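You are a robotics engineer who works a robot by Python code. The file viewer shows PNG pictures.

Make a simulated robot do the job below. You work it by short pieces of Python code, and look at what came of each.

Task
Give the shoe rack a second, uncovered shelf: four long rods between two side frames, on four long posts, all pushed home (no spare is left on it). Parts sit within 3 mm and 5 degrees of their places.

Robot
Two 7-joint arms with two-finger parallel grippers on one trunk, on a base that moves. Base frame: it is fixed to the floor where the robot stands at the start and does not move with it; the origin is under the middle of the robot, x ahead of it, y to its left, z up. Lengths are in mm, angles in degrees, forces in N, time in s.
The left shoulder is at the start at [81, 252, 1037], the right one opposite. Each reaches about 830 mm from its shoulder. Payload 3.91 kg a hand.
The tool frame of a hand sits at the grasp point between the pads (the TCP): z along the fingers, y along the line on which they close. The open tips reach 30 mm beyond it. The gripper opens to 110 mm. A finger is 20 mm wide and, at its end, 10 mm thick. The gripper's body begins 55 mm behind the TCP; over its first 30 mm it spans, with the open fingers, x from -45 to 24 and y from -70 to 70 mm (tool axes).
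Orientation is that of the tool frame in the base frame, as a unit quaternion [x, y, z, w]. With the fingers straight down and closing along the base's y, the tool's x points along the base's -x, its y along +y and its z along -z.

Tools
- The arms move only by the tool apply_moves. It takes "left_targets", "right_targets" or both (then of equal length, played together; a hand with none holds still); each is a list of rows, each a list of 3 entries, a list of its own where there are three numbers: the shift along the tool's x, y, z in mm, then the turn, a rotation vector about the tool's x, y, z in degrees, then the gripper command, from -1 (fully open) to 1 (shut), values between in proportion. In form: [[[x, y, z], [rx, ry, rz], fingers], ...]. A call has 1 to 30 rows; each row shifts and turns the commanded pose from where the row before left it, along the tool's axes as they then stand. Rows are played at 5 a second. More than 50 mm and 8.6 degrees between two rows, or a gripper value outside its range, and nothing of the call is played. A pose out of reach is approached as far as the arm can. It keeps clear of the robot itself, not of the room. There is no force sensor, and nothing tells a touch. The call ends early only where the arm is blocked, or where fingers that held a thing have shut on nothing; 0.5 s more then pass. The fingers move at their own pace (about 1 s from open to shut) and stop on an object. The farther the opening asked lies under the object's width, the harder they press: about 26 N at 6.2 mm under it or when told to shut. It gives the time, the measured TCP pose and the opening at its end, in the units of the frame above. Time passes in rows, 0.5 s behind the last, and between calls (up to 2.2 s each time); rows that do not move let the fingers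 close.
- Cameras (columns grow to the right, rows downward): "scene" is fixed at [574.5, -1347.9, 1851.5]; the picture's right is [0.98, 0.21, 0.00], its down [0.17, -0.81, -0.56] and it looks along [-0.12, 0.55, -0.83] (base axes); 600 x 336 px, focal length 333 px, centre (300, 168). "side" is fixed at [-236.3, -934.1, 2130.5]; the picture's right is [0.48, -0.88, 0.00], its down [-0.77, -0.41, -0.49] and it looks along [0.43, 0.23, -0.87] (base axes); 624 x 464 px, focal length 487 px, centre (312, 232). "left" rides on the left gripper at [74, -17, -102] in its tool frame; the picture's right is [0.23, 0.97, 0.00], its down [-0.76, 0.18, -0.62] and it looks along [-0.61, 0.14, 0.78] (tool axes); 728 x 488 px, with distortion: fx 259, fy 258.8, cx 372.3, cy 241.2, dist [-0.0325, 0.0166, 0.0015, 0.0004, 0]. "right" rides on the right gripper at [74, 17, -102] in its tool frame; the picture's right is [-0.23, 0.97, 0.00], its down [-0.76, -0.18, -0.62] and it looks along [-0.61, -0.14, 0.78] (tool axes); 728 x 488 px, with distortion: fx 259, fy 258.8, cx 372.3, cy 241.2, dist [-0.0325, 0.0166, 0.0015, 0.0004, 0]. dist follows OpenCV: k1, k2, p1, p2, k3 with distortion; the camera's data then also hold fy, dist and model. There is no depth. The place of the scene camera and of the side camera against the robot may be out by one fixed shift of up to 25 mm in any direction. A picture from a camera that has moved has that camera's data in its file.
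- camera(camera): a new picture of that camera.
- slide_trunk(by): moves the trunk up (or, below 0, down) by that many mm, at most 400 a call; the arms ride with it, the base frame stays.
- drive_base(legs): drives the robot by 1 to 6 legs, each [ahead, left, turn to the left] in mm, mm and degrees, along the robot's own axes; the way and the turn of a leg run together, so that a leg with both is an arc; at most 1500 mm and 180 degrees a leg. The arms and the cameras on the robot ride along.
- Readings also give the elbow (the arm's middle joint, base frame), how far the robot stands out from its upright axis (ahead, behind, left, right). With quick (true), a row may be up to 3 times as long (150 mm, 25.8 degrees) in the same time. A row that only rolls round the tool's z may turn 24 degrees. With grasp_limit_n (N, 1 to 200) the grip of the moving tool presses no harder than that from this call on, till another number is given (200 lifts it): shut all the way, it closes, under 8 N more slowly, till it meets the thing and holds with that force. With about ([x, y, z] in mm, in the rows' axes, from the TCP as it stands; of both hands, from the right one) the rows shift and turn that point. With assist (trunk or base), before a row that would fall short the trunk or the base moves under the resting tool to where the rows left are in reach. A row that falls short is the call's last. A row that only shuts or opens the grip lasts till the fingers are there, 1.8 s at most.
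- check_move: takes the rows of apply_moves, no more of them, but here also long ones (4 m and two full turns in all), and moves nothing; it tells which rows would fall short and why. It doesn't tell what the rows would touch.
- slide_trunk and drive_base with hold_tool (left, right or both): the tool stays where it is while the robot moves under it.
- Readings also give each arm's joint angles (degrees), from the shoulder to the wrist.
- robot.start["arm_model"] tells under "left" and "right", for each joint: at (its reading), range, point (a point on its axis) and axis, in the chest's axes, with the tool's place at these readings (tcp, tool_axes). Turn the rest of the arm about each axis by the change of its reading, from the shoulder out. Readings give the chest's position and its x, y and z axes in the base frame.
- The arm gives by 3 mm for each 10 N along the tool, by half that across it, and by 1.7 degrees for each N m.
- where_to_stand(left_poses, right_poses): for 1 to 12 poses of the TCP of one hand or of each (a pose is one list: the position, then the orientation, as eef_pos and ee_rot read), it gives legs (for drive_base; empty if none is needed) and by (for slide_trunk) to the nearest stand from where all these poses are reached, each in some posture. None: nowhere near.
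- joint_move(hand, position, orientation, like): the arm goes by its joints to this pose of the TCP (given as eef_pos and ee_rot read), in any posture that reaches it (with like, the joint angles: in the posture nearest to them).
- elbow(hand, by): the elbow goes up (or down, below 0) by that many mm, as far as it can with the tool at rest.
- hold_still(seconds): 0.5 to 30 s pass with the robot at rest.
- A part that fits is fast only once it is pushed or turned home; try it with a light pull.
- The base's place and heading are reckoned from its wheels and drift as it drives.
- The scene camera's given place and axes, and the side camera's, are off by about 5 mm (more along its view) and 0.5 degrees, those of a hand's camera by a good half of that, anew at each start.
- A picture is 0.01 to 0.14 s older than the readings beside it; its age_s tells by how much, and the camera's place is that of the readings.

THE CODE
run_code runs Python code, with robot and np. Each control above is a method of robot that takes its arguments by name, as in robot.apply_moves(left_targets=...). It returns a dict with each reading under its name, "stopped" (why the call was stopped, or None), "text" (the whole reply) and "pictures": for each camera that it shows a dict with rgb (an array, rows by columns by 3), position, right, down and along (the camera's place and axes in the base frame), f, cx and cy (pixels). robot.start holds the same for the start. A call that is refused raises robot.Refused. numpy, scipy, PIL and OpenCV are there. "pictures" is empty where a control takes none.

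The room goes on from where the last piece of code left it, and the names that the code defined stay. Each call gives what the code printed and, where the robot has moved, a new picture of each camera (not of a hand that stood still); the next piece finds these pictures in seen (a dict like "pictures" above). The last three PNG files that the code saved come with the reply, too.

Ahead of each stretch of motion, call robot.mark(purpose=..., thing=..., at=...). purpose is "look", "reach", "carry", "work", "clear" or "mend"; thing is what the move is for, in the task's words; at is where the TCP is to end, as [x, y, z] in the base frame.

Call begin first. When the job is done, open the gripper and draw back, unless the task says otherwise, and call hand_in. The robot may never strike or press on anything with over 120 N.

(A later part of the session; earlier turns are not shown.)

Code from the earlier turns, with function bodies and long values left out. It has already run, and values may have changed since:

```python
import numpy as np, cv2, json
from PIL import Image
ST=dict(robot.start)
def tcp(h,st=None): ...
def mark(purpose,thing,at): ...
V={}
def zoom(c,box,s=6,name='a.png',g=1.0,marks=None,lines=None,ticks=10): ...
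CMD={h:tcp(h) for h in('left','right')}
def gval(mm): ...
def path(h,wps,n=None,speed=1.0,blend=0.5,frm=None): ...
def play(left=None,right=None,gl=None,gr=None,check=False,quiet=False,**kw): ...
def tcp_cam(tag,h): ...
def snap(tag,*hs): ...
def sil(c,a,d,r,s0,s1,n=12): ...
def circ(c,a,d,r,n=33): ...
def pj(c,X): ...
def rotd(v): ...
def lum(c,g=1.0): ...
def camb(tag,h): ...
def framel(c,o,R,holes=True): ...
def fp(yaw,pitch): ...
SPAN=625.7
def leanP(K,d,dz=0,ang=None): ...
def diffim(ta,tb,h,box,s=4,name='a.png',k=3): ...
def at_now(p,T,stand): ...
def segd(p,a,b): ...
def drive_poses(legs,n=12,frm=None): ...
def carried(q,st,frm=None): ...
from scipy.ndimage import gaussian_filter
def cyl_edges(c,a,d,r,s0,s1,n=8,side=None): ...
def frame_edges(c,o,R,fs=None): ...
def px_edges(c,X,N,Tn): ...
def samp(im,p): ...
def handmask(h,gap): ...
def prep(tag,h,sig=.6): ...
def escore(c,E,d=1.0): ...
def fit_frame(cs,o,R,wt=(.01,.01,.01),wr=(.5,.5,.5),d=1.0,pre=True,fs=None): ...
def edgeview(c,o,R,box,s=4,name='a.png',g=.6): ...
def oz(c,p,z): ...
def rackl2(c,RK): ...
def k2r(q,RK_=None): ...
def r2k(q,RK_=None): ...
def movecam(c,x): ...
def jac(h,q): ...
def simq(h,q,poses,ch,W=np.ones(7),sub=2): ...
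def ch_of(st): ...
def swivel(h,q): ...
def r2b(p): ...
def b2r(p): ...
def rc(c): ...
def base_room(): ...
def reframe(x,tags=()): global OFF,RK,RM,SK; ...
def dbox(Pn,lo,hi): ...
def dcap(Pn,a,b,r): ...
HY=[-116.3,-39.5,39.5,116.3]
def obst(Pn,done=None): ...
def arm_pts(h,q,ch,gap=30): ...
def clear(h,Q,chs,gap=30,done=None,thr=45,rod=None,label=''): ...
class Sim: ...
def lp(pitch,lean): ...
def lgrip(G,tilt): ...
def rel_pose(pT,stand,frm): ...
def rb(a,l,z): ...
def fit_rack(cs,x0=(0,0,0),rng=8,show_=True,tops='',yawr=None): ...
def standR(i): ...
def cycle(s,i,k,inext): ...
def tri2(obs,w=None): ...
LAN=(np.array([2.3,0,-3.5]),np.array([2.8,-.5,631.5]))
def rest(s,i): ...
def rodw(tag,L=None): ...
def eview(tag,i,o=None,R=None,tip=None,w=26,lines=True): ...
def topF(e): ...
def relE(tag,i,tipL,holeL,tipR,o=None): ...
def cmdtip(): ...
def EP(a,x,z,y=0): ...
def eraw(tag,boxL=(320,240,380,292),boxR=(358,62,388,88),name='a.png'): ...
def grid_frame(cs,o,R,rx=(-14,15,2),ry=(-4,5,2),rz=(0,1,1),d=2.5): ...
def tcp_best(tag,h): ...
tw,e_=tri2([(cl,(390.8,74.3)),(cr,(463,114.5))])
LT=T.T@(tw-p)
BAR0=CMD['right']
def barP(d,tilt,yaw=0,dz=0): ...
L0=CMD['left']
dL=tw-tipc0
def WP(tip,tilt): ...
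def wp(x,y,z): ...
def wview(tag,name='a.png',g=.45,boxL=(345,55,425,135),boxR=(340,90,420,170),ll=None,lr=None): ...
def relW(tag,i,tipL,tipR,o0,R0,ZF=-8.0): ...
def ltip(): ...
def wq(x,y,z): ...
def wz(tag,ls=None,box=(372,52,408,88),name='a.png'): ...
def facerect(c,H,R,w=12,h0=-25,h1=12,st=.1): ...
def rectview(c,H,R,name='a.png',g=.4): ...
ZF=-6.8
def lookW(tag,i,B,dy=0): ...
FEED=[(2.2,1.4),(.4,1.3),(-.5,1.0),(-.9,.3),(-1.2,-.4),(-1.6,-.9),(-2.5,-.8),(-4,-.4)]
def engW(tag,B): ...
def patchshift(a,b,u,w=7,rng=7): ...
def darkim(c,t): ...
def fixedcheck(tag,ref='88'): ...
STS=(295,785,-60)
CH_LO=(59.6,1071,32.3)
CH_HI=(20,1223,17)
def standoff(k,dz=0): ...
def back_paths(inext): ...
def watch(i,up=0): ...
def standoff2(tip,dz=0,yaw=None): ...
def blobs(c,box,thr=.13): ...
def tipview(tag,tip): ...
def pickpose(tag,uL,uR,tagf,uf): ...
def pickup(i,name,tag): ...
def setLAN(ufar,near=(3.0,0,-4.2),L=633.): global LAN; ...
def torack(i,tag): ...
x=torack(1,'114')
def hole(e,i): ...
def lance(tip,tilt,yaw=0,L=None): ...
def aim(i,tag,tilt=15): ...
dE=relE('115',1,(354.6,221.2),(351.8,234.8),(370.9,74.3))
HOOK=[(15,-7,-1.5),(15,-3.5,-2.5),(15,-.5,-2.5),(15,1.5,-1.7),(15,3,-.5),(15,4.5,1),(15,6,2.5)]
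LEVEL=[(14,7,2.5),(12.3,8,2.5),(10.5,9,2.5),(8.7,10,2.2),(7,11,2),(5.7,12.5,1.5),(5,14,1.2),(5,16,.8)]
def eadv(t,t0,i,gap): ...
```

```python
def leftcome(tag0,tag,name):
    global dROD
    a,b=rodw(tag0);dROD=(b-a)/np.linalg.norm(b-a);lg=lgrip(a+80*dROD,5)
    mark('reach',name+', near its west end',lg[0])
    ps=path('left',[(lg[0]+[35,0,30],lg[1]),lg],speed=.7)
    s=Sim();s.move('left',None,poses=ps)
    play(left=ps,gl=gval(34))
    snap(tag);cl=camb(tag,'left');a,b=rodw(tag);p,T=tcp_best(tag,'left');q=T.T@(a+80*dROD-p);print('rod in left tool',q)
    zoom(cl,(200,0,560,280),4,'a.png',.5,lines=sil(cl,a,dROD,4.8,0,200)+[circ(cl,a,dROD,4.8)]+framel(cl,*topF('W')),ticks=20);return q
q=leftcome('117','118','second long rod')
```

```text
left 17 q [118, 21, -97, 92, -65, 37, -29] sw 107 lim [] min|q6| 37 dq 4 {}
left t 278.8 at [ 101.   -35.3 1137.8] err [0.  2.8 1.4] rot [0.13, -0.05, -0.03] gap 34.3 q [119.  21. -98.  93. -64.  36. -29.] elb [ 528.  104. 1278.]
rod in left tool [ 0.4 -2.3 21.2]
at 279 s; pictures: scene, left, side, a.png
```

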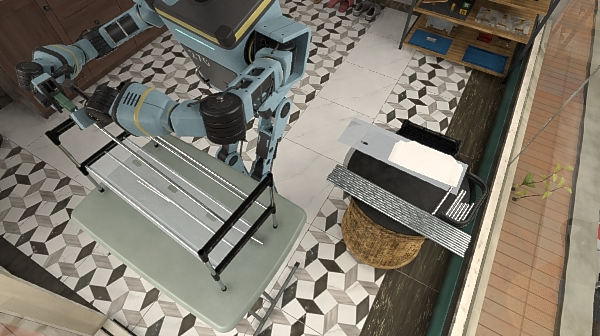

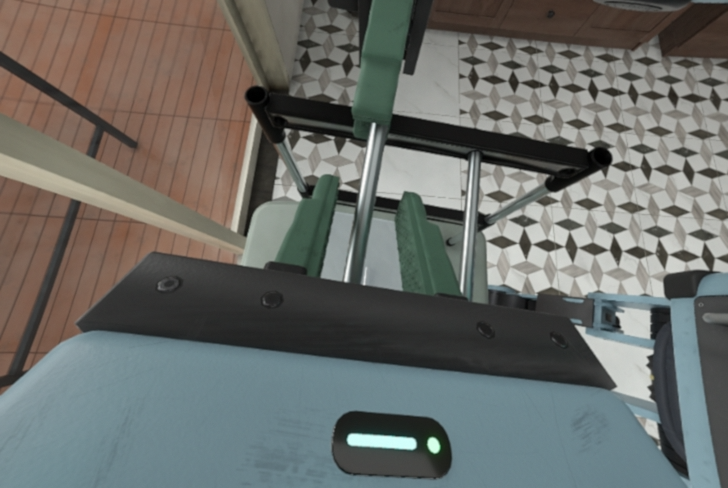

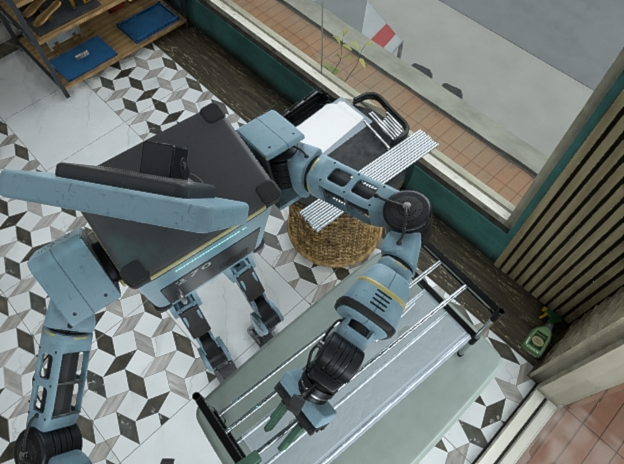

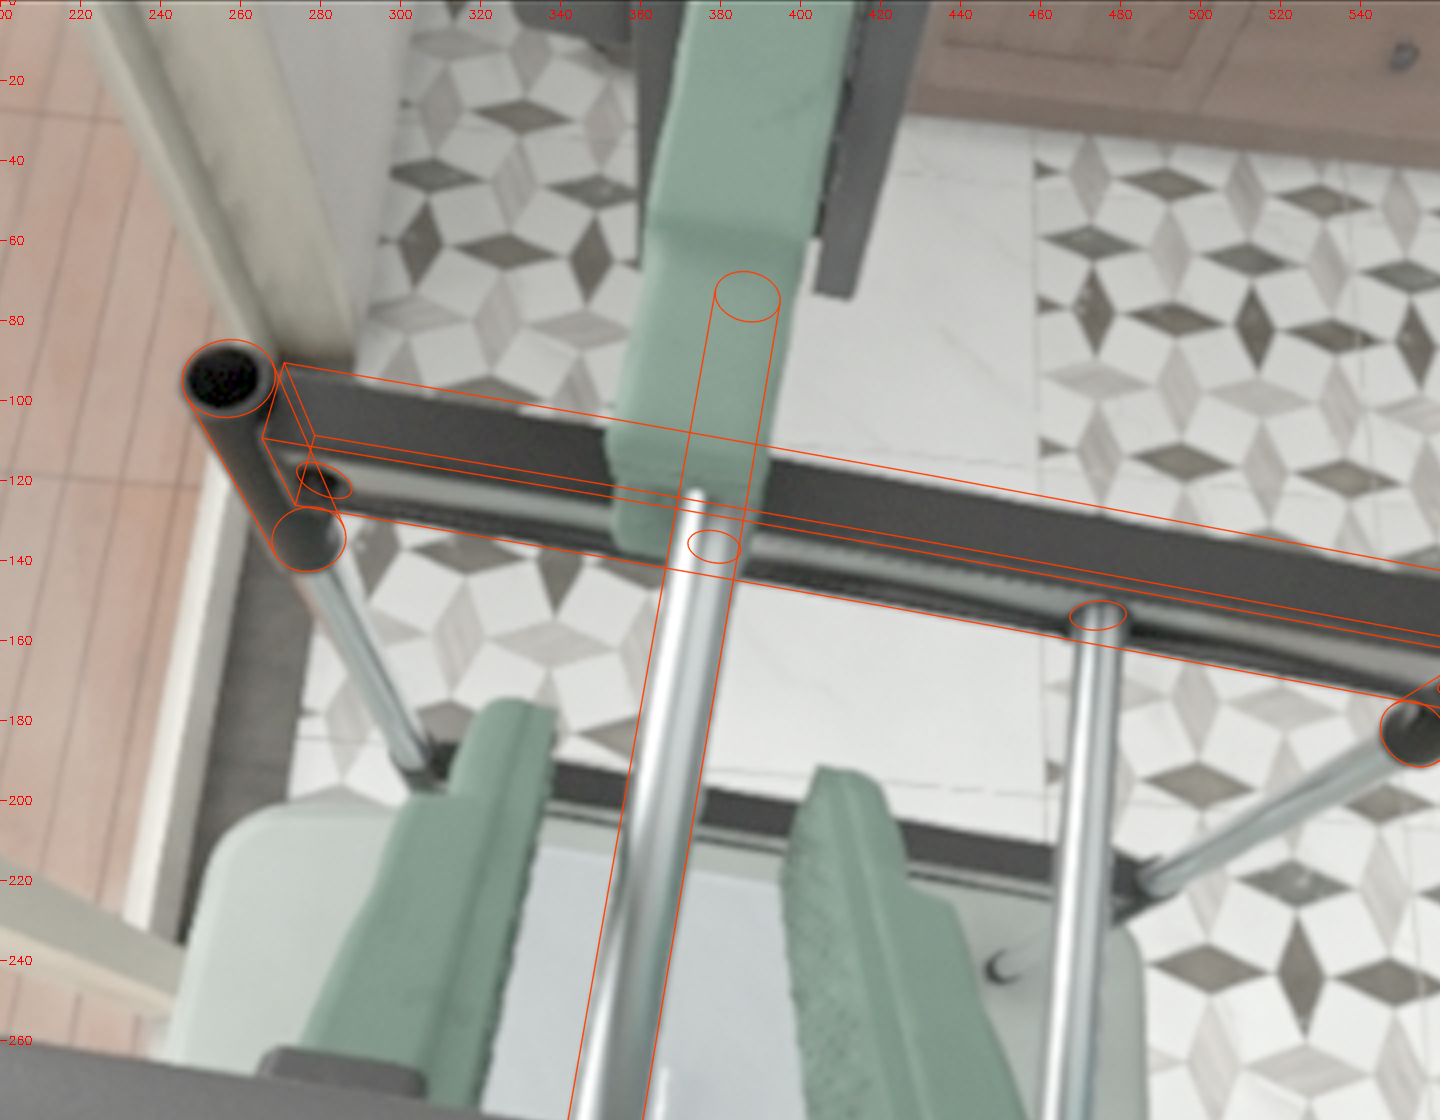

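```python
def handover(q,yb,xf,tag):
    pl,Tl=CMD['left'];play(left=[(pl+Tl[:,1]*q[1],Tl)],gl=gval(20),quiet=True);play(left=[CMD['left']],gl=1);assert 7.3<ST['left_finger_gap']<9.8
    pr,Tr=CMD['right'];T=fp(0,0);bar=np.array([xf-25.5,yb,1076.])
    mark('reach','west side frame, by its bar',bar)
    ps=[(pr,Tr)]+path('right',[(pr-Tr[:,2]*(pr[0]+68),fp(0,3)),(bar-[40,0,0],T),(bar-[22,0,0],T)],speed=.45,blend=.3)+[(bar-[10,0,0],T),(bar,T)]
    gs=[gval(22) if (p_[0]>-55 and p_[2]>1115) else gval(42) for p_,_ in ps]
    s=Sim();s.move('right',None,poses=ps,gap=42)
    play(right=ps,gr=gs)
    snap(tag,'left','right','scene','side');cl=prep(tag,'left');o,R=topF('W');B=fit_frame([cl],grid_frame([cl],o,R),R,wt=(.002,.002,.02),wr=(.3,.5,3));print('W top by left',B[0],np.round(B[2][3:],1),'right tcp',tcp_best(tag,'right')[0])
    p,T=tcp_best(tag,'left');t=p+T@[57,0,77];u,v=pj(camb(tag,'right'),t)[0].astype(int);wview(tag,boxL=(371,55,411,95),boxR=(u-20,v-20,u+20,v+20),g=.8);return B
B=handover(q,0,1.5,'119')
```

```text
left t 280.3 at [ 103.   -37.4 1135.7] err [ 1.9  3.1 -1. ] rot [0.24, 0.12, -0.25] gap 8.6 q [118.  21. -98.  92. -63.  37. -30.] elb [ 529.  104. 1276.]
 right 13 q [50, 50, -31, 95, 143, -68, 11] sw 54 lim [] min|q6| 67 dq 4 {'W:finger': (6, 0), 'W:body': (39, 0), 'rod2:finger': (30, 12)}
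right t 283.7 at [ -23.4   -0.8 1074.2] err [ 0.6 -0.8 -1.8] rot [-0.11, -0.03, -0.11] gap 42.0 q [ 50.  50. -31.  94. 143. -68.  10.] elb [-306.  291. 1038.]
W top by left [   0.6    0.8 1075.9] [0.2 0.2 0.1] right tcp [ -22.     0.8 1074.9]
at 284 s; pictures: scene, right, left, side, a.png
```

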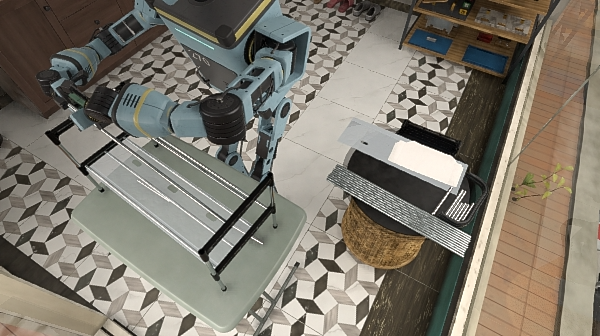

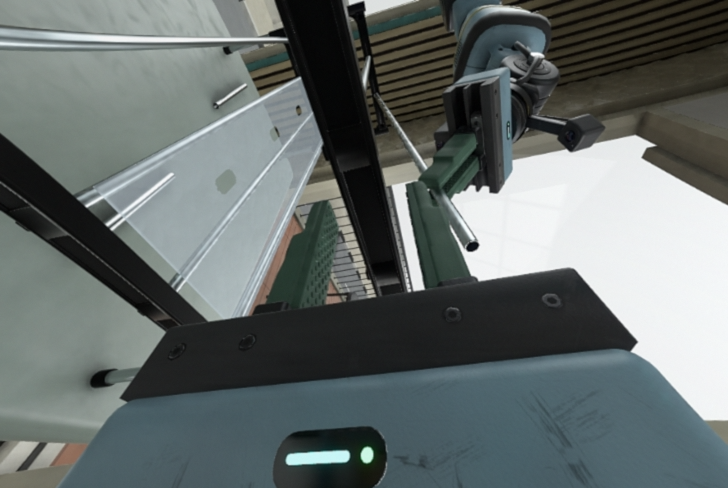

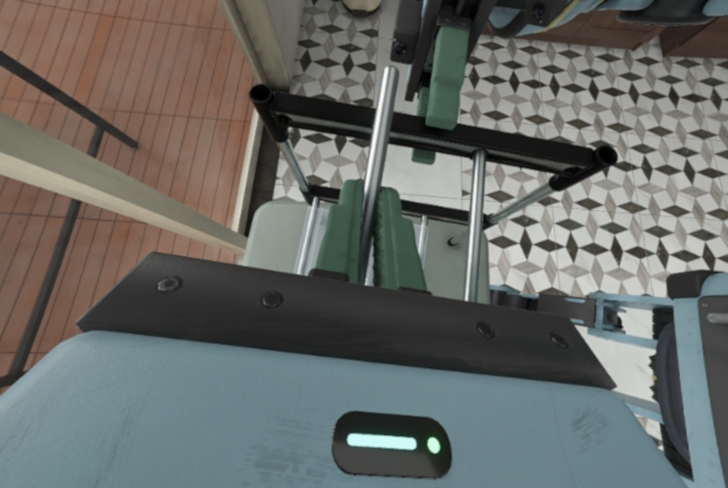

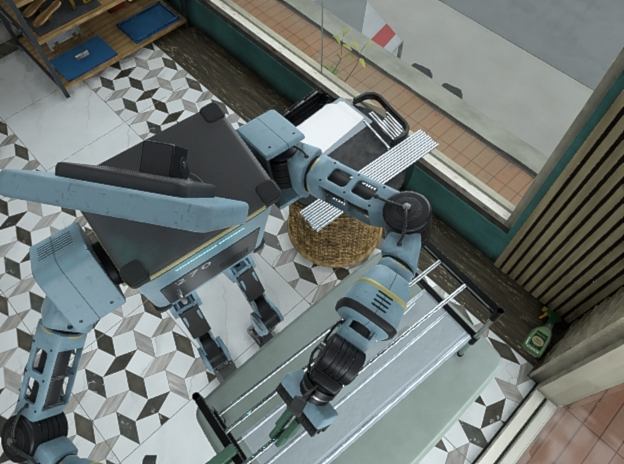

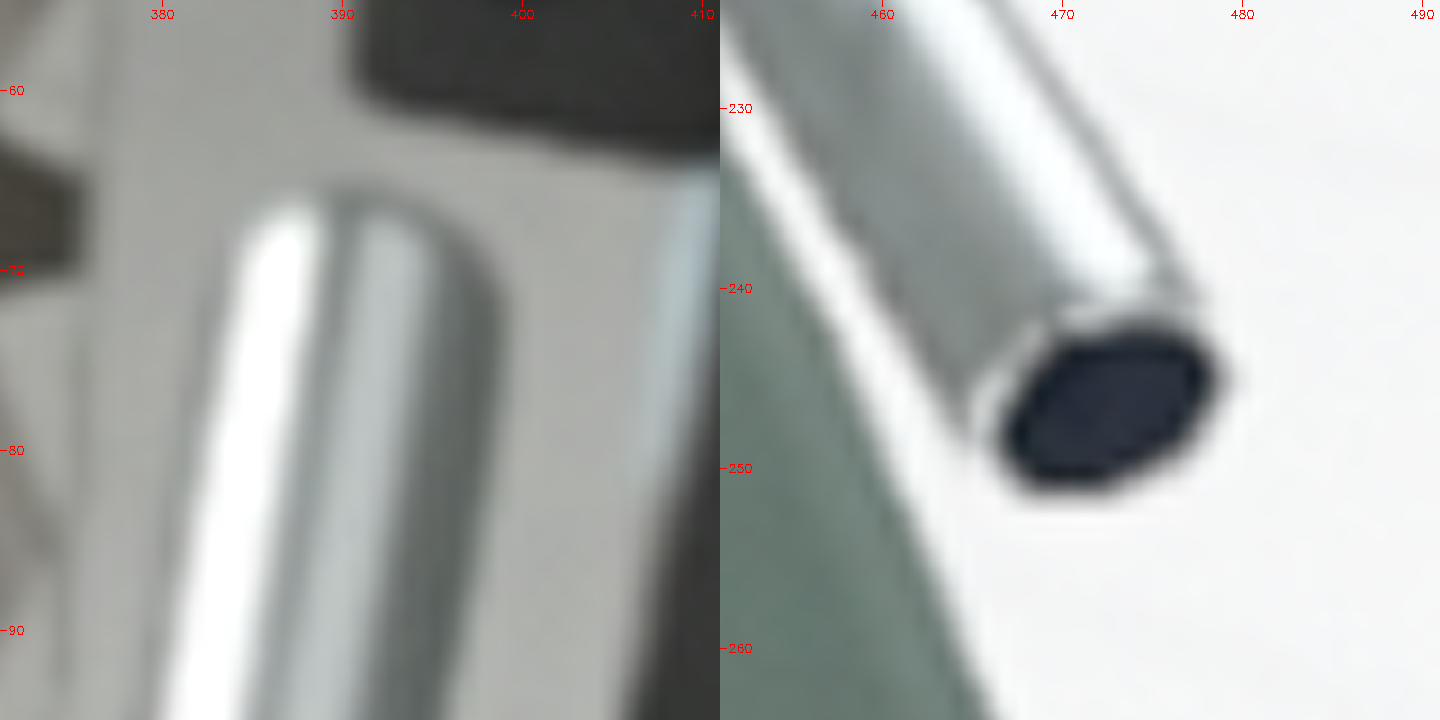

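```python
def spread(tag,uL,uR,B,i,d,yaw,tilt,push,name,tag2):
    global tw,LT,BAR0,L0,dL
    tw,e_=tri2([(camb(tag,'left'),uL),(camb(tag,'right'),uR)]);p,T=tcp_best(tag,'left');LT=T.T@(tw-p);H=B[0]+B[1]@[-HY[i],0,ZF];print('tip',tw,e_,'in left tool',LT,'hole',H,'overlap',H[0]-tw[0]+2.4)
    play(right=[CMD['right']],gr=1);assert 19.5<ST['right_finger_gap']<22.5
    BAR0=CMD['right'];L0=CMD['left'];dL=tw-(L0[0]+L0[1]@LT);x0=tw[0]-2.4
    mark('work',name+' into the west side frame',wp(x0-9,tw[1],0)[0])
    zs=[50,44,37,30,24,20,18];ts=(.15,.35,.55,.75,.9,1,1)
    play(left=[wp(x0+z*z/1264+push*t,tw[1]+(H[1]-tw[1])*t,z) for z,t in zip(zs,ts)],right=[barP(d*t,tilt*t,yaw*t,dz=.8*t) for t in ts])
    snap(tag2,'left','right','scene','side');p,T=tcp_best(tag2,'left');t=p+T@LT;u,v=pj(camb(tag2,'right'),t)[0].astype(int);wview(tag2,boxL=(361,55,421,115),boxR=(u-20,v-20,u+20,v+20))
    fixedcheck(tag2,tag)
spread('119',(390.9,71.7),(472.4,246.3),B,1,3,-2.6,1.5,2,'second long rod','120')
```

```text
tip [   3.8  -39.6 1131.7] [0.49, 0.49] in left tool [58.3 -0.  78.5] hole [   7.6  -38.7 1076. ] overlap 6.123182361250134
right t 284.4 at [ -22.2    1.4 1074.9] err [ 1.8  1.4 -1.1] rot [-0.11, -0.03, -0.11] gap 20.9 q [ 50.  50. -31.  94. 143. -68.  10.] elb [-306.  291. 1038.]
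left t 286.1 at [ 101.4  -37.7 1105.4] err [1.1 1.8 0.2] rot [0.28, 0.13, -0.06] gap 8.4 q [ 118.   19. -101.   92.  -66.   37.  -29.] elb [ 520.   98. 1269.]
right t 286.1 at [ -27.    -0.6 1074.7] err [-0.1 -1.7 -1.5] rot [-0.04, 0.13, -0.05] gap 20.9 q [ 47.  50. -30.  96. 144. -65.  10.] elb [-308.  300. 1036.]
scene topNW(2.4,-0.2) topSW(-10.3,-0.2) topNE(2.3,-0.5) topSE(0.8,-0.1) lowNW(-33.7,-5.3) lowSW(-1.0,-0.1) lowNE(-0.3,0.1) lowSE(-0.7,-0.2) footNW(0.1,-0.2) footSW(-0.0,0.0) footNE(0.0,0.0) footSE(0.0,-0.0)
side topNW(1.0,-0.7) topNE(-18.0,-8.5) topSE(1.3,-0.4) lowNW(-0.9,0.7) lowNE(-23.1,-9.4) lowSE(-0.5,0.4) footNW(-1.0,1.3) footNE(-1.0,30.1) footSE(-0.0,0.1)
at 286 s; pictures: scene, right, left, side, a.png
```

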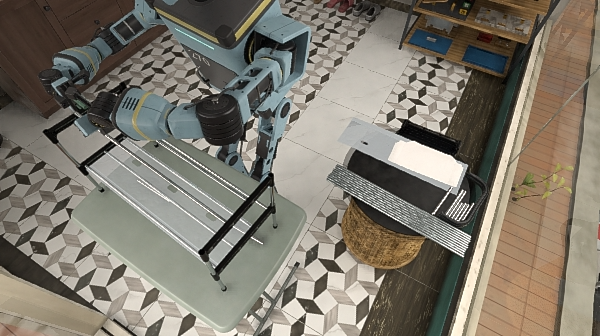

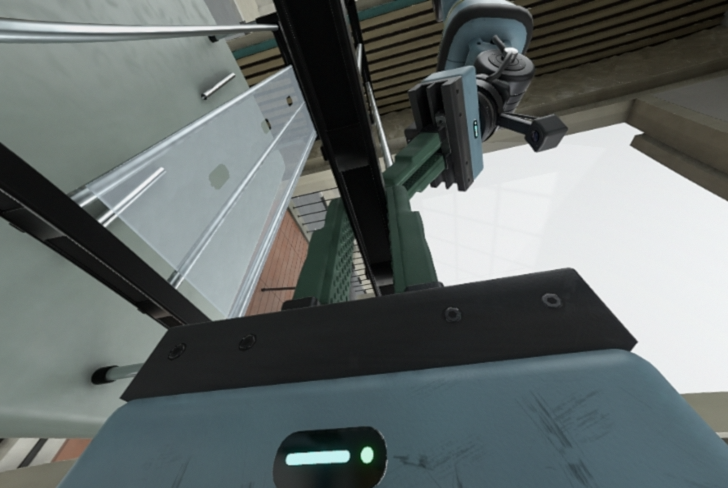

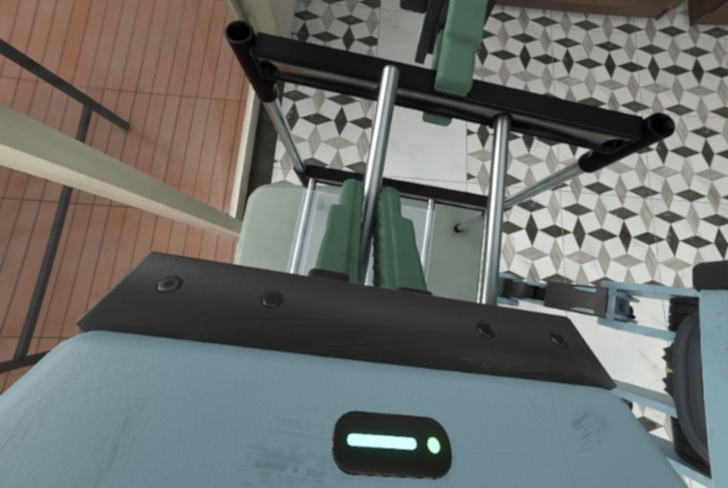

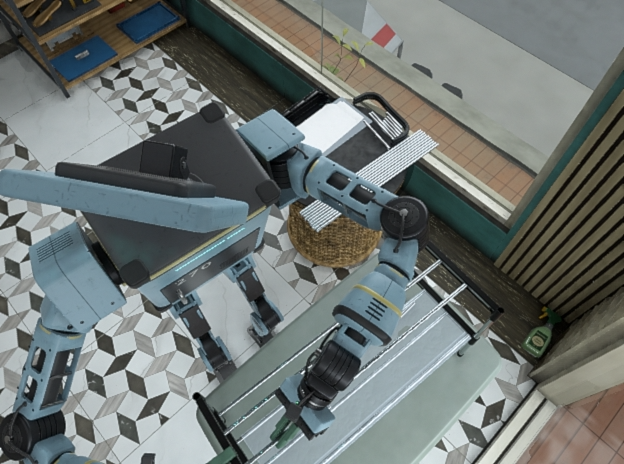

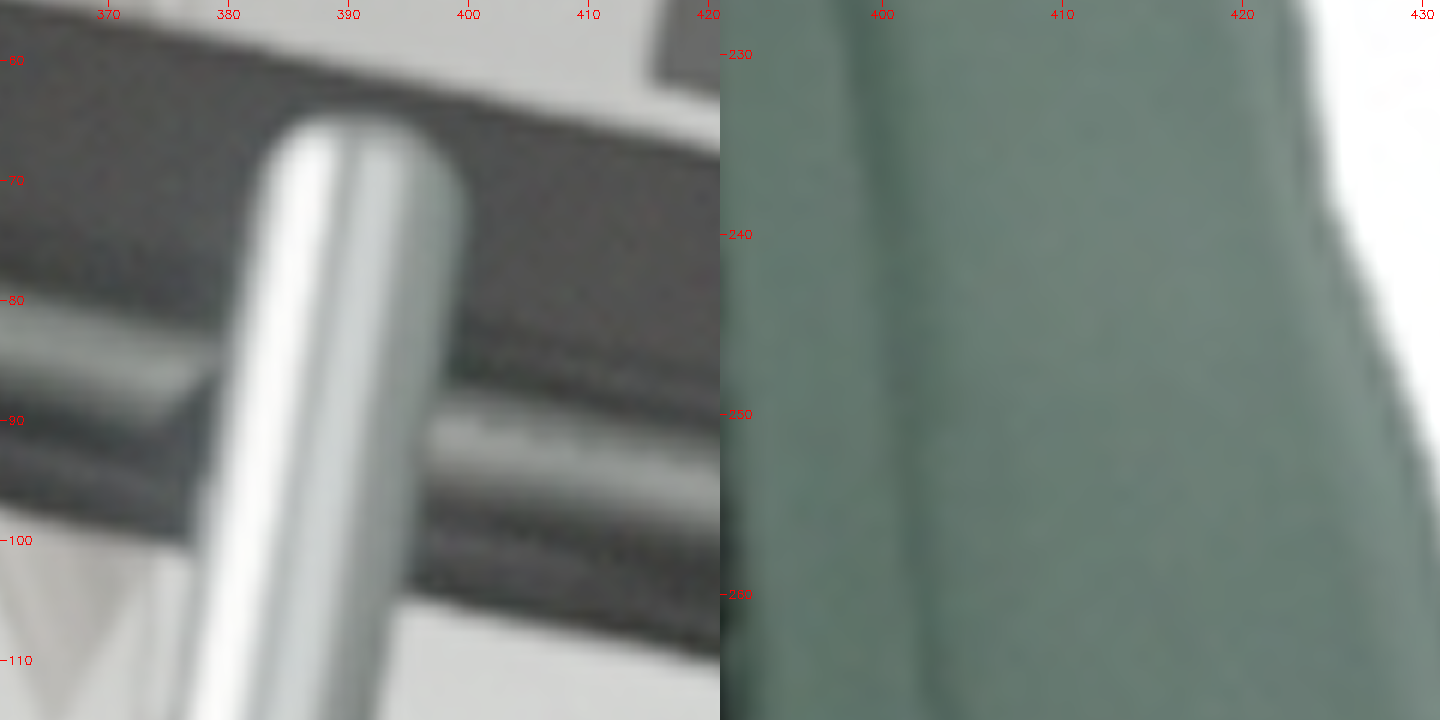

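```python
def relW2(tag,i,o0,R0,wz=.05):
    cl=prep(tag,'left');B=fit_frame([cl],grid_frame([cl],o0,R0,(-6,7,2),(-2,3,2)),R0,wt=(.002,.002,wz),wr=(1,.2,3));p,T=tcp_best(tag,'left');t=p+T@LT;H=B[0]+B[1]@[-HY[i],0,ZF]
    pr,Tr=tcp_best(tag,'right');print('frame',B[0],np.round(B[2][3:],1),'tip',t,'hole',H,'tip-hole',t-H,'hole in right tool',Tr.T@(H-pr));return t-H,B
o,R=topF('W');dW,B=relW2('120',1,o+[-3,0,1],rotd([0,0,-2.6])@rotd([0,-1.5,0])@R)
edgeview(prep('120','left'),B[0],B[1],(210,10,690,190),3,'a.png',.5);
```

```text
frame [  -3.3   -0.5 1076. ] [0.1 0.5 0.1] tip [   3.6  -39.1 1094.7] hole [   2.   -40.3 1076.3] tip-hole [ 1.6  1.2 18.4] hole in right tool [-38.5   0.7  30. ]
at 286 s; pictures: a.png
```

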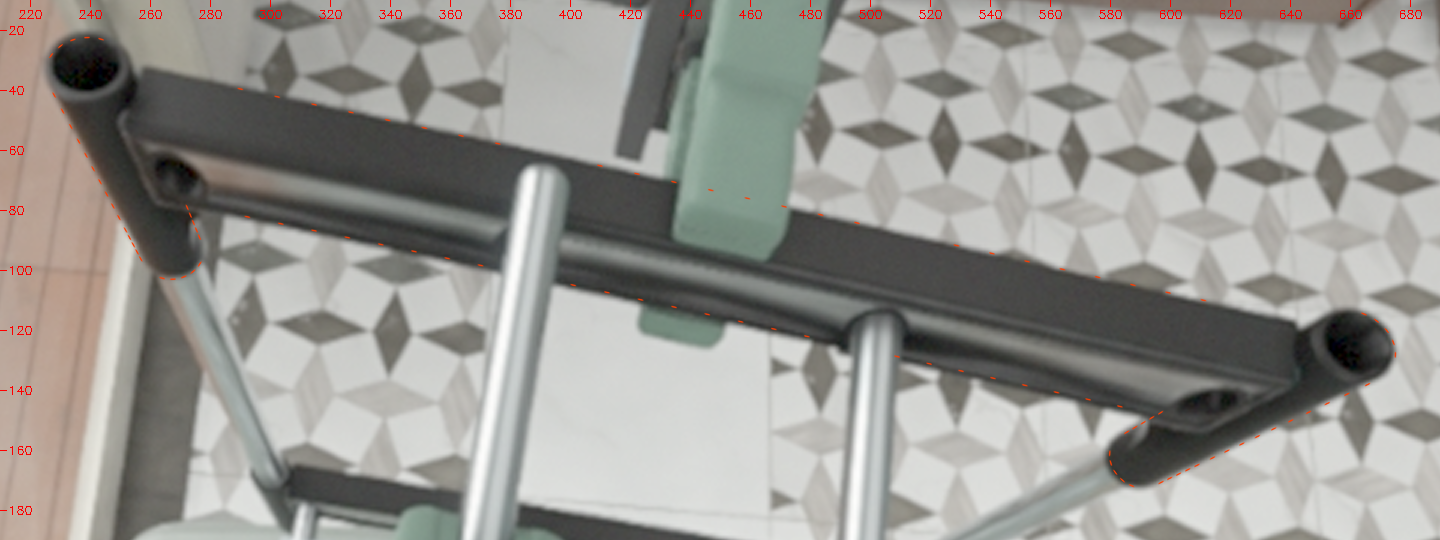

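```python
HW=ltip()-dW;z0=tcp_best('120','left')[0][2]-CMD['left'][0][2]
play(left=[wq(2.6,.5,16.5),wq(2.6,0,13.5),wq(2.6,0,11)],right=[barP(3,1.5,-2.9,dz=.8),barP(3,1.5,-3.1,dz=.8)])
snap('121');lag=tcp_best('121','left')[0][2]-CMD['left'][0][2]-z0;print('lag',lag);d_,B=relW2('121',1,B[0],B[1])
assert lag<1.6
play(left=[wq(2.6,0,7),wq(2.6,0,3),wq(2.6,0,1)])
B=lookW('122',1,B);relW2('122',1,B[0],B[1]);
```

```text
left t 287.0 at [ 100.8  -39.5 1098.3] err [-0.5  1.2 -0.6] rot [0.18, -0.12, -0.15] gap 8.4 q [ 117.   19. -101.   91.  -66.   37.  -29.] elb [ 518.  100. 1266.]
right t 287.0 at [ -26.9   -0.3 1074.8] err [ 0.  -1.6 -1.4] rot [-0.06, 0.24, -0.02] gap 20.9 q [ 47.  50. -30.  96. 144. -65.  10.] elb [-309.  303. 1033.]
lag -1.0216213376568248
frame [  -4.3    0.  1076.1] [ 0.1 -0.3  0. ] tip [   4.1  -40.7 1085.9] hole [   0.8  -39.7 1076.4] tip-hole [ 3.3 -0.9  9.5] hole in right tool [-39.2  -0.9  28.2]
left t 287.9 at [ 100.2  -40.3 1091.5] err [-0.9  0.4  1.2] rot [0.08, -0.13, -0.21] gap 8.4 q [ 117.   18. -102.   91.  -67.   37.  -29.] elb [ 518.   97. 1268.]
[(6, -2.5, 5.2), (5, -1.3, 8.6), (4, -1.9, 9.6), (3, -1.9, 10.4), (2, 2.0, 4.0), (1, 0.4, 7.8), (-11, -0.05, 7.3), (-14, -0.1, 7.4)] cam [119.7   0.  136.6] H [   2.3  -38.9 1075.1]
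frame [  -2.8    1.  1074.8] [0.1 0.  0. ] tip [   5.   -40.6 1075.6] hole [   2.4  -38.8 1075.2] tip-hole [ 2.7 -1.8  0.4] hole in right tool [-38.2  -2.1  29.6]
at 288 s; pictures: scene, left, side, a.png
```

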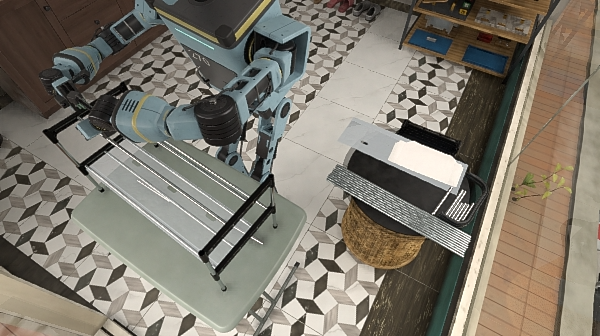

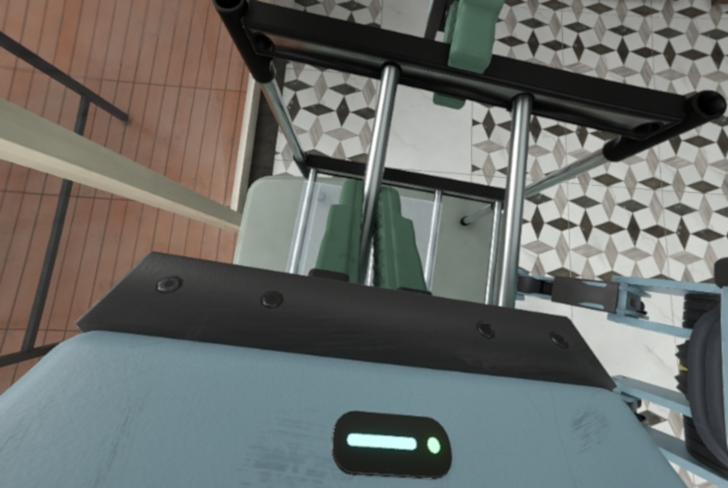

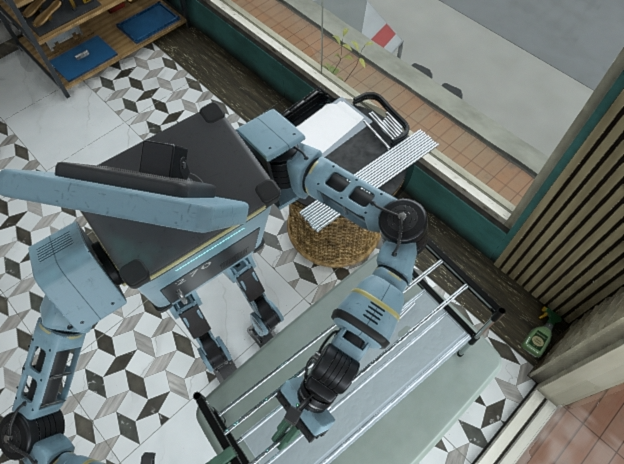

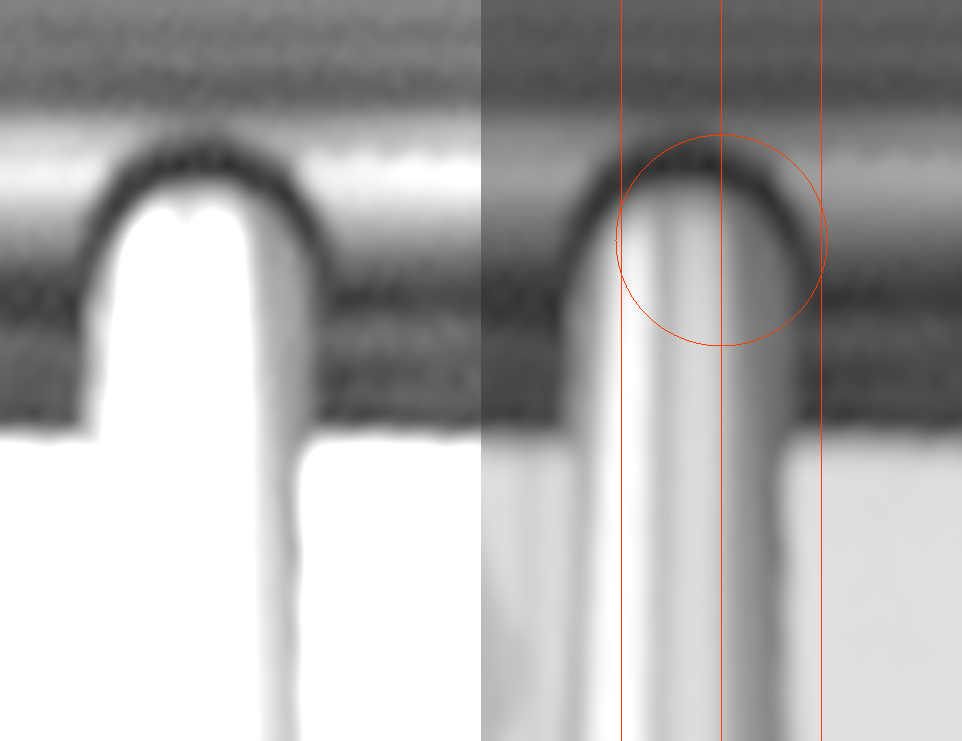

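```python
def feed(off,tag0,tag):
    global HW
    HW=ltip()-np.array(off)
    play(left=[wq(x,0,z) for x,z in FEED if x<off[0]-.5])
    snap(tag);print('left went',tcp_best(tag,'left')[0]-tcp_best(tag0,'left')[0],'asked',V[tag]['cmd']['left'][0]-V[tag0]['cmd']['left'][0],'right went',tcp_best(tag,'right')[0]-tcp_best(tag0,'right')[0])
    cl=camb(tag0,'left');p,T=tcp_best(tag0,'right');X=p+T@[0,21,22];u=pj(cl,X)[0]
    dc=V[tag]['cmd']['left'][0]-V[tag0]['cmd']['left'][0];print('finger px shift',patchshift(gaussian_filter(lum(cl),.7),gaussian_filter(lum(V[tag]['left']),.7),u+[0,14],22,14),'if free',pj(cl,X-dc)[0]-u,'if blocked',pj(cl,X-dc-[4,0,0])[0]-u)
    wz(tag,box=(362,55,418,111))
feed((1.9,-.15,1.25),'122','123')
```

```text
left t 289.8 at [  96.2  -39.3 1089.7] err [1.  1.2 1.1] rot [0.02, -0.13, -0.06] gap 8.4 q [ 117.   18. -102.   90.  -67.   37.  -28.] elb [ 507.   98. 1268.]
left went [-6.   0.3  0.9] asked [-5.9  0.1 -1.7] right went [-0.5 -0.2 -0.5]
finger px shift [0.7 5.1] if free [-0.   7.2] if blocked [0.8 0.3]
at 290 s; pictures: scene, left, side
```

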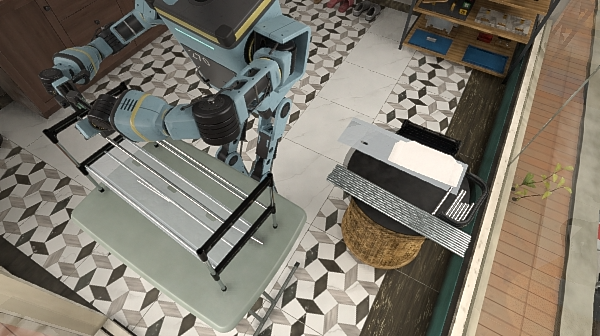

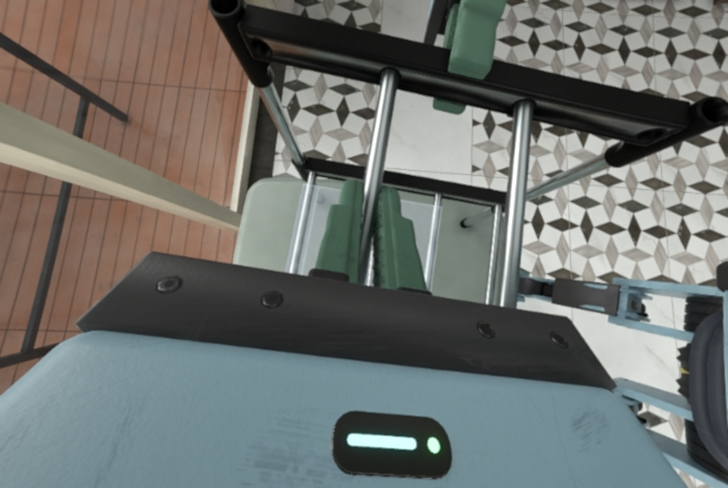

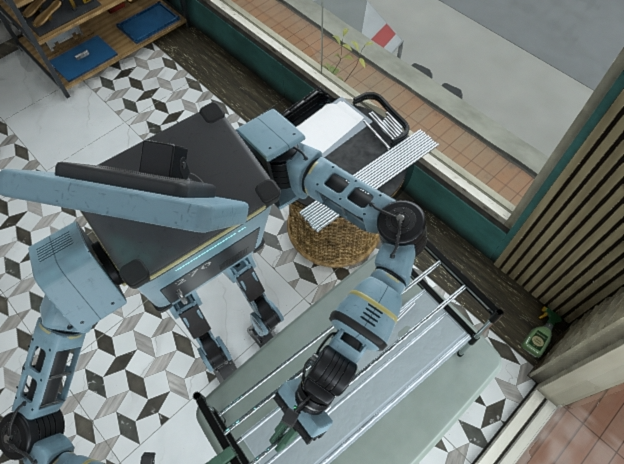

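```python
B=lookW('123',1,B);relW2('123',1,B[0],B[1])
for t in('120','121','122','123'): print(t,[(np.round(tcp_cam(t,h)[0]-V[t]['cmd'][h][0],1),np.round(tcp(h,V[t]['st'])[0]-V[t]['cmd'][h][0],1)) for h in('left','right')])
zoom(V['123']['left'],(360,50,550,130),7,'b.png',.45);
```

```text
[(6, -1.2, 9.4), (5, -1.4, 9.8), (4, -1.3, 11.0), (3, -1.4, 12.2), (2, 2.55, 5.1), (1, 1.05, 8.1), (-11, 0.1, 7.2), (-14, 0.15, 7.3)] cam [114.6   0.7 136.9] H [   1.1  -39.1 1075.7]
frame [  -3.8    0.7 1075.5] [-0.2  0.   0.1] tip [  -0.9  -40.4 1076.2] hole [   1.2  -39.  1075.8] tip-hole [-2.1 -1.4  0.4] hole in right tool [-38.2  -0.9  29. ]
120 [(array([-0.2,  2.1,  1.2]), array([1.1, 1.8, 0.2])), (array([ 1.5, -1.5, -1.2]), array([-0.1, -1.7, -1.5]))]
121 [(array([ 0.2,  1.7, -0.1]), array([-0.5,  1.2, -0.6])), (array([ 1.6, -0.4,  0.3]), array([ 0. , -1.6, -1.4]))]
122 [(array([ 0.8,  1.6, -0.8]), array([-0.9,  0.4,  1.2])), (array([ 1.7, -0.4,  0.3]), array([-0. , -1.6, -1.4]))]
123 [(array([0.4, 2.2, 2.3]), array([1. , 1.2, 1.1])), (array([1.5, 0. , 0.2]), array([ 1. , -1.2, -0.5]))]
at 290 s; pictures: a.png, b.png
```

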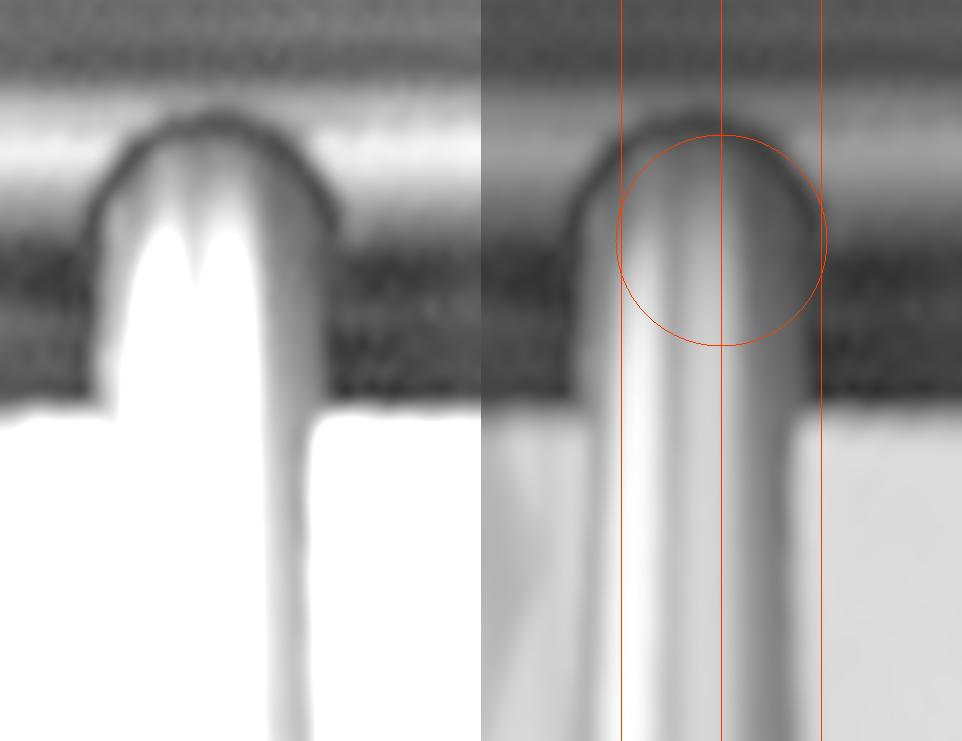

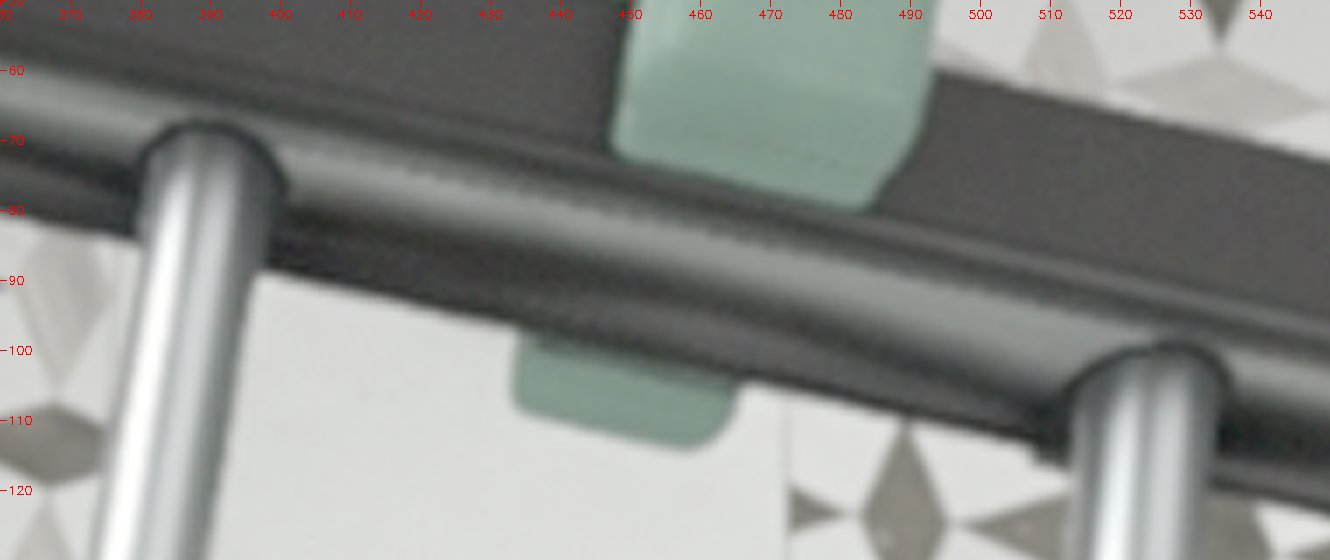

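```python
play(left=[wq(-5,0,0),wq(-6,0,0),wq(-7,0,-.1),wq(-7.5,0,-.2)],right=[barP(2.6,1.1,-2.3,dz=.7),barP(2.1,.7,-1.4,dz=.7),barP(1.6,.3,-.6,dz=.7),barP(1.2,0,0,dz=.7)])
snap('124','left','right','scene','side');d_,B=relW2('124',1,*topF('W'));fixedcheck('124')
```

```text
left t 291.0 at [  92.1  -38.4 1088.7] err [ 0.5  2.1 -0.1] rot [0.08, -0.13, -0.21] gap 8.4 q [ 117.   17. -102.   90.  -67.   37.  -28.] elb [ 509.   95. 1267.]
right t 291.0 at [ -25.4   -0.6 1076.4] err [-0.2 -0.6 -0.3] rot [-0.12, 0.27, -0.06] gap 20.9 q [ 50.  50. -31.  94. 143. -68.  11.] elb [-306.  291. 1041.]
frame [  -1.8    0.6 1076. ] [0.2 0.3 0.1] tip [  -4.3  -40.1 1075.2] hole [   5.2  -38.8 1076. ] tip-hole [-9.4 -1.2 -0.8] hole in right tool [-38.4   0.1  30.3]
scene topNW(-5.4,0.0) topSW(-4.2,0.4) topNE(-0.6,0.2) topSE(-1.2,0.5) lowNW(-6.0,-102.3) lowSW(-2.2,0.1) lowNE(-1.1,-0.3) lowSE(-1.9,0.4) footNW(0.1,0.4) footSW(0.1,0.0) footNE(0.0,-0.0) footSE(0.0,-0.0)
side topNW(-5.1,0.5) topNE(26.7,17.7) topSE(-0.9,0.4) lowNW(-3.8,1.6) lowNE(0.2,-25.2) lowSE(-1.1,0.9) footNW(-2.2,-1.9) footNE(33.1,1.4) footSE(0.0,-0.0)
at 291 s; pictures: scene, right, left, side
```

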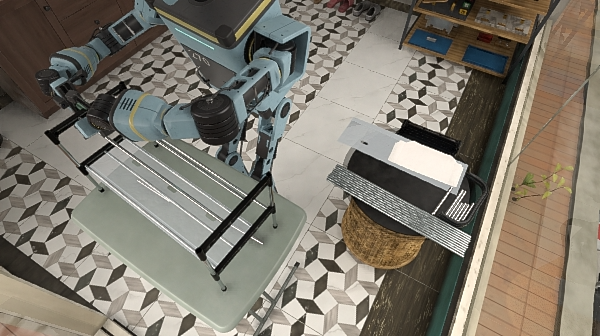

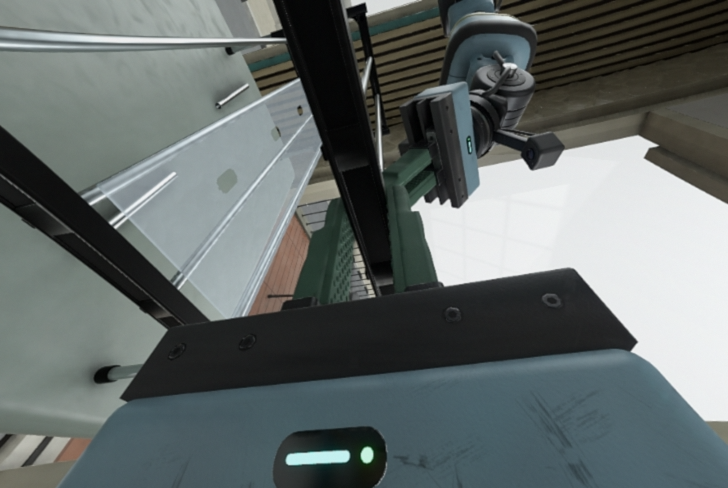

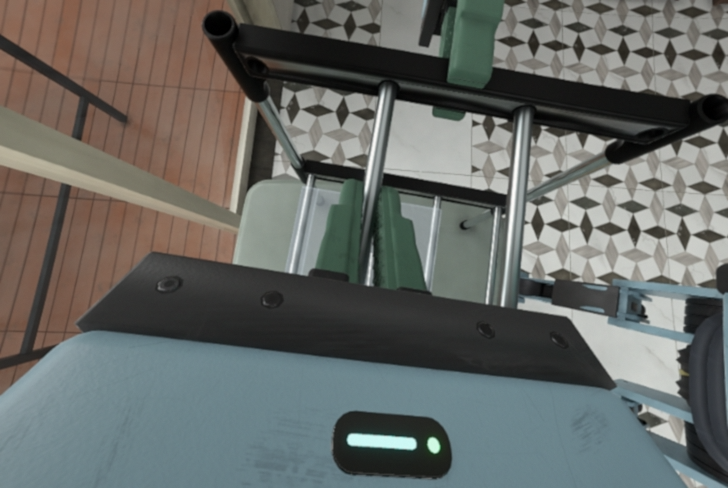

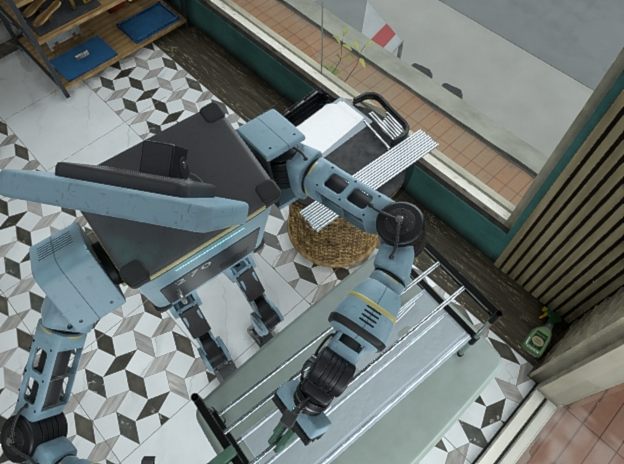

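```python
def leave(inext,name,tag):
    L_,R_,_=back_paths(inext);gs=[1]*4+[gval(42) if p_[2]<1100 else gval(30) for p_,_ in R_[4:]]
    s=Sim();s.move('left',None,poses=L_);s.move('right',None,poses=R_,gap=40);s.drive(STS);s.move('right',[standoff(2,147)],'down');s.trunk(CH_LO)
    so=standoff(2);s.move('right',[(so[0]+[35,0,-50],so[1]),(so[0]+[90,0,-50],so[1])],'grip');s.rod['right']=LAN;s.move('right',[(so[0]+[70,-20,0],so[1])]);s.trunk(CH_HI)
    s.move('right',[rel_pose(lance(hole('E',inext)+[-40,0,65],10),standR(inext),s.base)],'raise',gap=10);rest(s,inext)
    return L_,R_,gs
DONE=[2,1];L_,R_,gs=leave(0,'second long rod','125')
```

```text
left 19 q [136, 58, -101, 75, -61, 96, -69] sw 79 lim [] min|q6| 36 dq 4 {'rod2:finger': (43, 0), 'rod2:body': (28, 0), 'rod1:finger': (6, 0), 'rod1:scam': (15, 0)}
 right 19 q [79, 51, -35, 89, 139, -77, 35] sw 48 lim [] min|q6| 68 dq 4 {'W:finger': (6, 0), 'rod2:finger': (29, 1), 'rod1:finger': (29, 1)}
drive left 12 q [136, 58, -101, 75, -61, 96, -69] sw 79 lim [] min|q6| 96 dq 0 {}
drive right 12 q [79, 51, -35, 89, 139, -77, 35] sw 48 lim [] min|q6| 77 dq 0 {}
down right 14 q [12, 6, -36, 84, 118, -28, -29] sw 16 lim [] min|q6| 19 dq 12 {}
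trunk left 10 q [150, 64, -94, 85, -63, 99, -64] sw 61 lim [] min|q6| 96 dq 2 {}
trunk right 10 q [21, 7, -35, 90, 115, -27, -29] sw 21 lim [] min|q6| 27 dq 1 {}
grip right 4 q [32, -10, -30, 62, 119, -35, -44] sw 9 lim [] min|q6| 30 dq 11 {'rods:finger': (8, 2), 'stool:finger': (28, 3), 'rods:body': (43, 3)}
 right 3 q [31, -1, -37, 79, 114, -26, -28] sw 20 lim [] min|q6| 26 dq 8 {'rods:finger': (-4, 0), 'rods:ROD': (2, 0), 'stool:finger': (35, 0), 'stool:ROD': (12, 0)}
trunk left 10 q [136, 58, -101, 76, -61, 96, -69] sw 79 lim [] min|q6| 96 dq 2 {}
trunk right 10 q [22, -2, -36, 72, 118, -28, -30] sw 13 lim [] min|q6| 26 dq 1 {'rods:finger': (16, 0), 'rods:ROD': (40, 0)}
raise right 15 q [83, 49, -37, 82, 138, -78, 33] sw 48 lim [] min|q6| 18 dq 13 {}
drive left 12 q [136, 58, -101, 76, -61, 96, -69] sw 79 lim [] min|q6| 96 dq 0 {}
drive right 12 q [83, 49, -37, 82, 138, -78, 33] sw 48 lim [] min|q6| 78 dq 0 {}
watch left 3 q [129, 62, -103, 83, -64, 86, -70] sw 84 lim [] min|q6| 86 dq 5 {'E:finger': (34, 2), 'rod1:finger': (29, 2)}
pre right 3 q [85, 46, -42, 86, 132, -74, 38] sw 51 lim [] min|q6| 74 dq 3 {'E:ROD': (-10, 2)}
ins right 4 q [67, 45, -38, 87, 137, -68, 21] sw 53 lim [] min|q6| 68 dq 6 {'E:ROD': (-15, 0), 'W:finger': (20, 3), 'W:body': (31, 3), 'W:ROD': (39, 3)}
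lgrip left 13 q [118, 17, -98, 85, -59, 39, -36] sw 107 lim [] min|q6| 39 dq 5 {}
bar right 6 q [52, 50, -32, 89, 144, -71, 9] sw 55 lim [] min|q6| 70 dq 6 {'W:finger': (3, 5), 'rod1:finger': (26, 5)}
lower left 3 q [116, 13, -102, 83, -62, 38, -35] sw 111 lim [] min|q6| 38 dq 2 {'rod1:finger': (39, 2), 'rod1:body': (27, 2)}
at 291 s; pictures: none, as the robot has not moved
```

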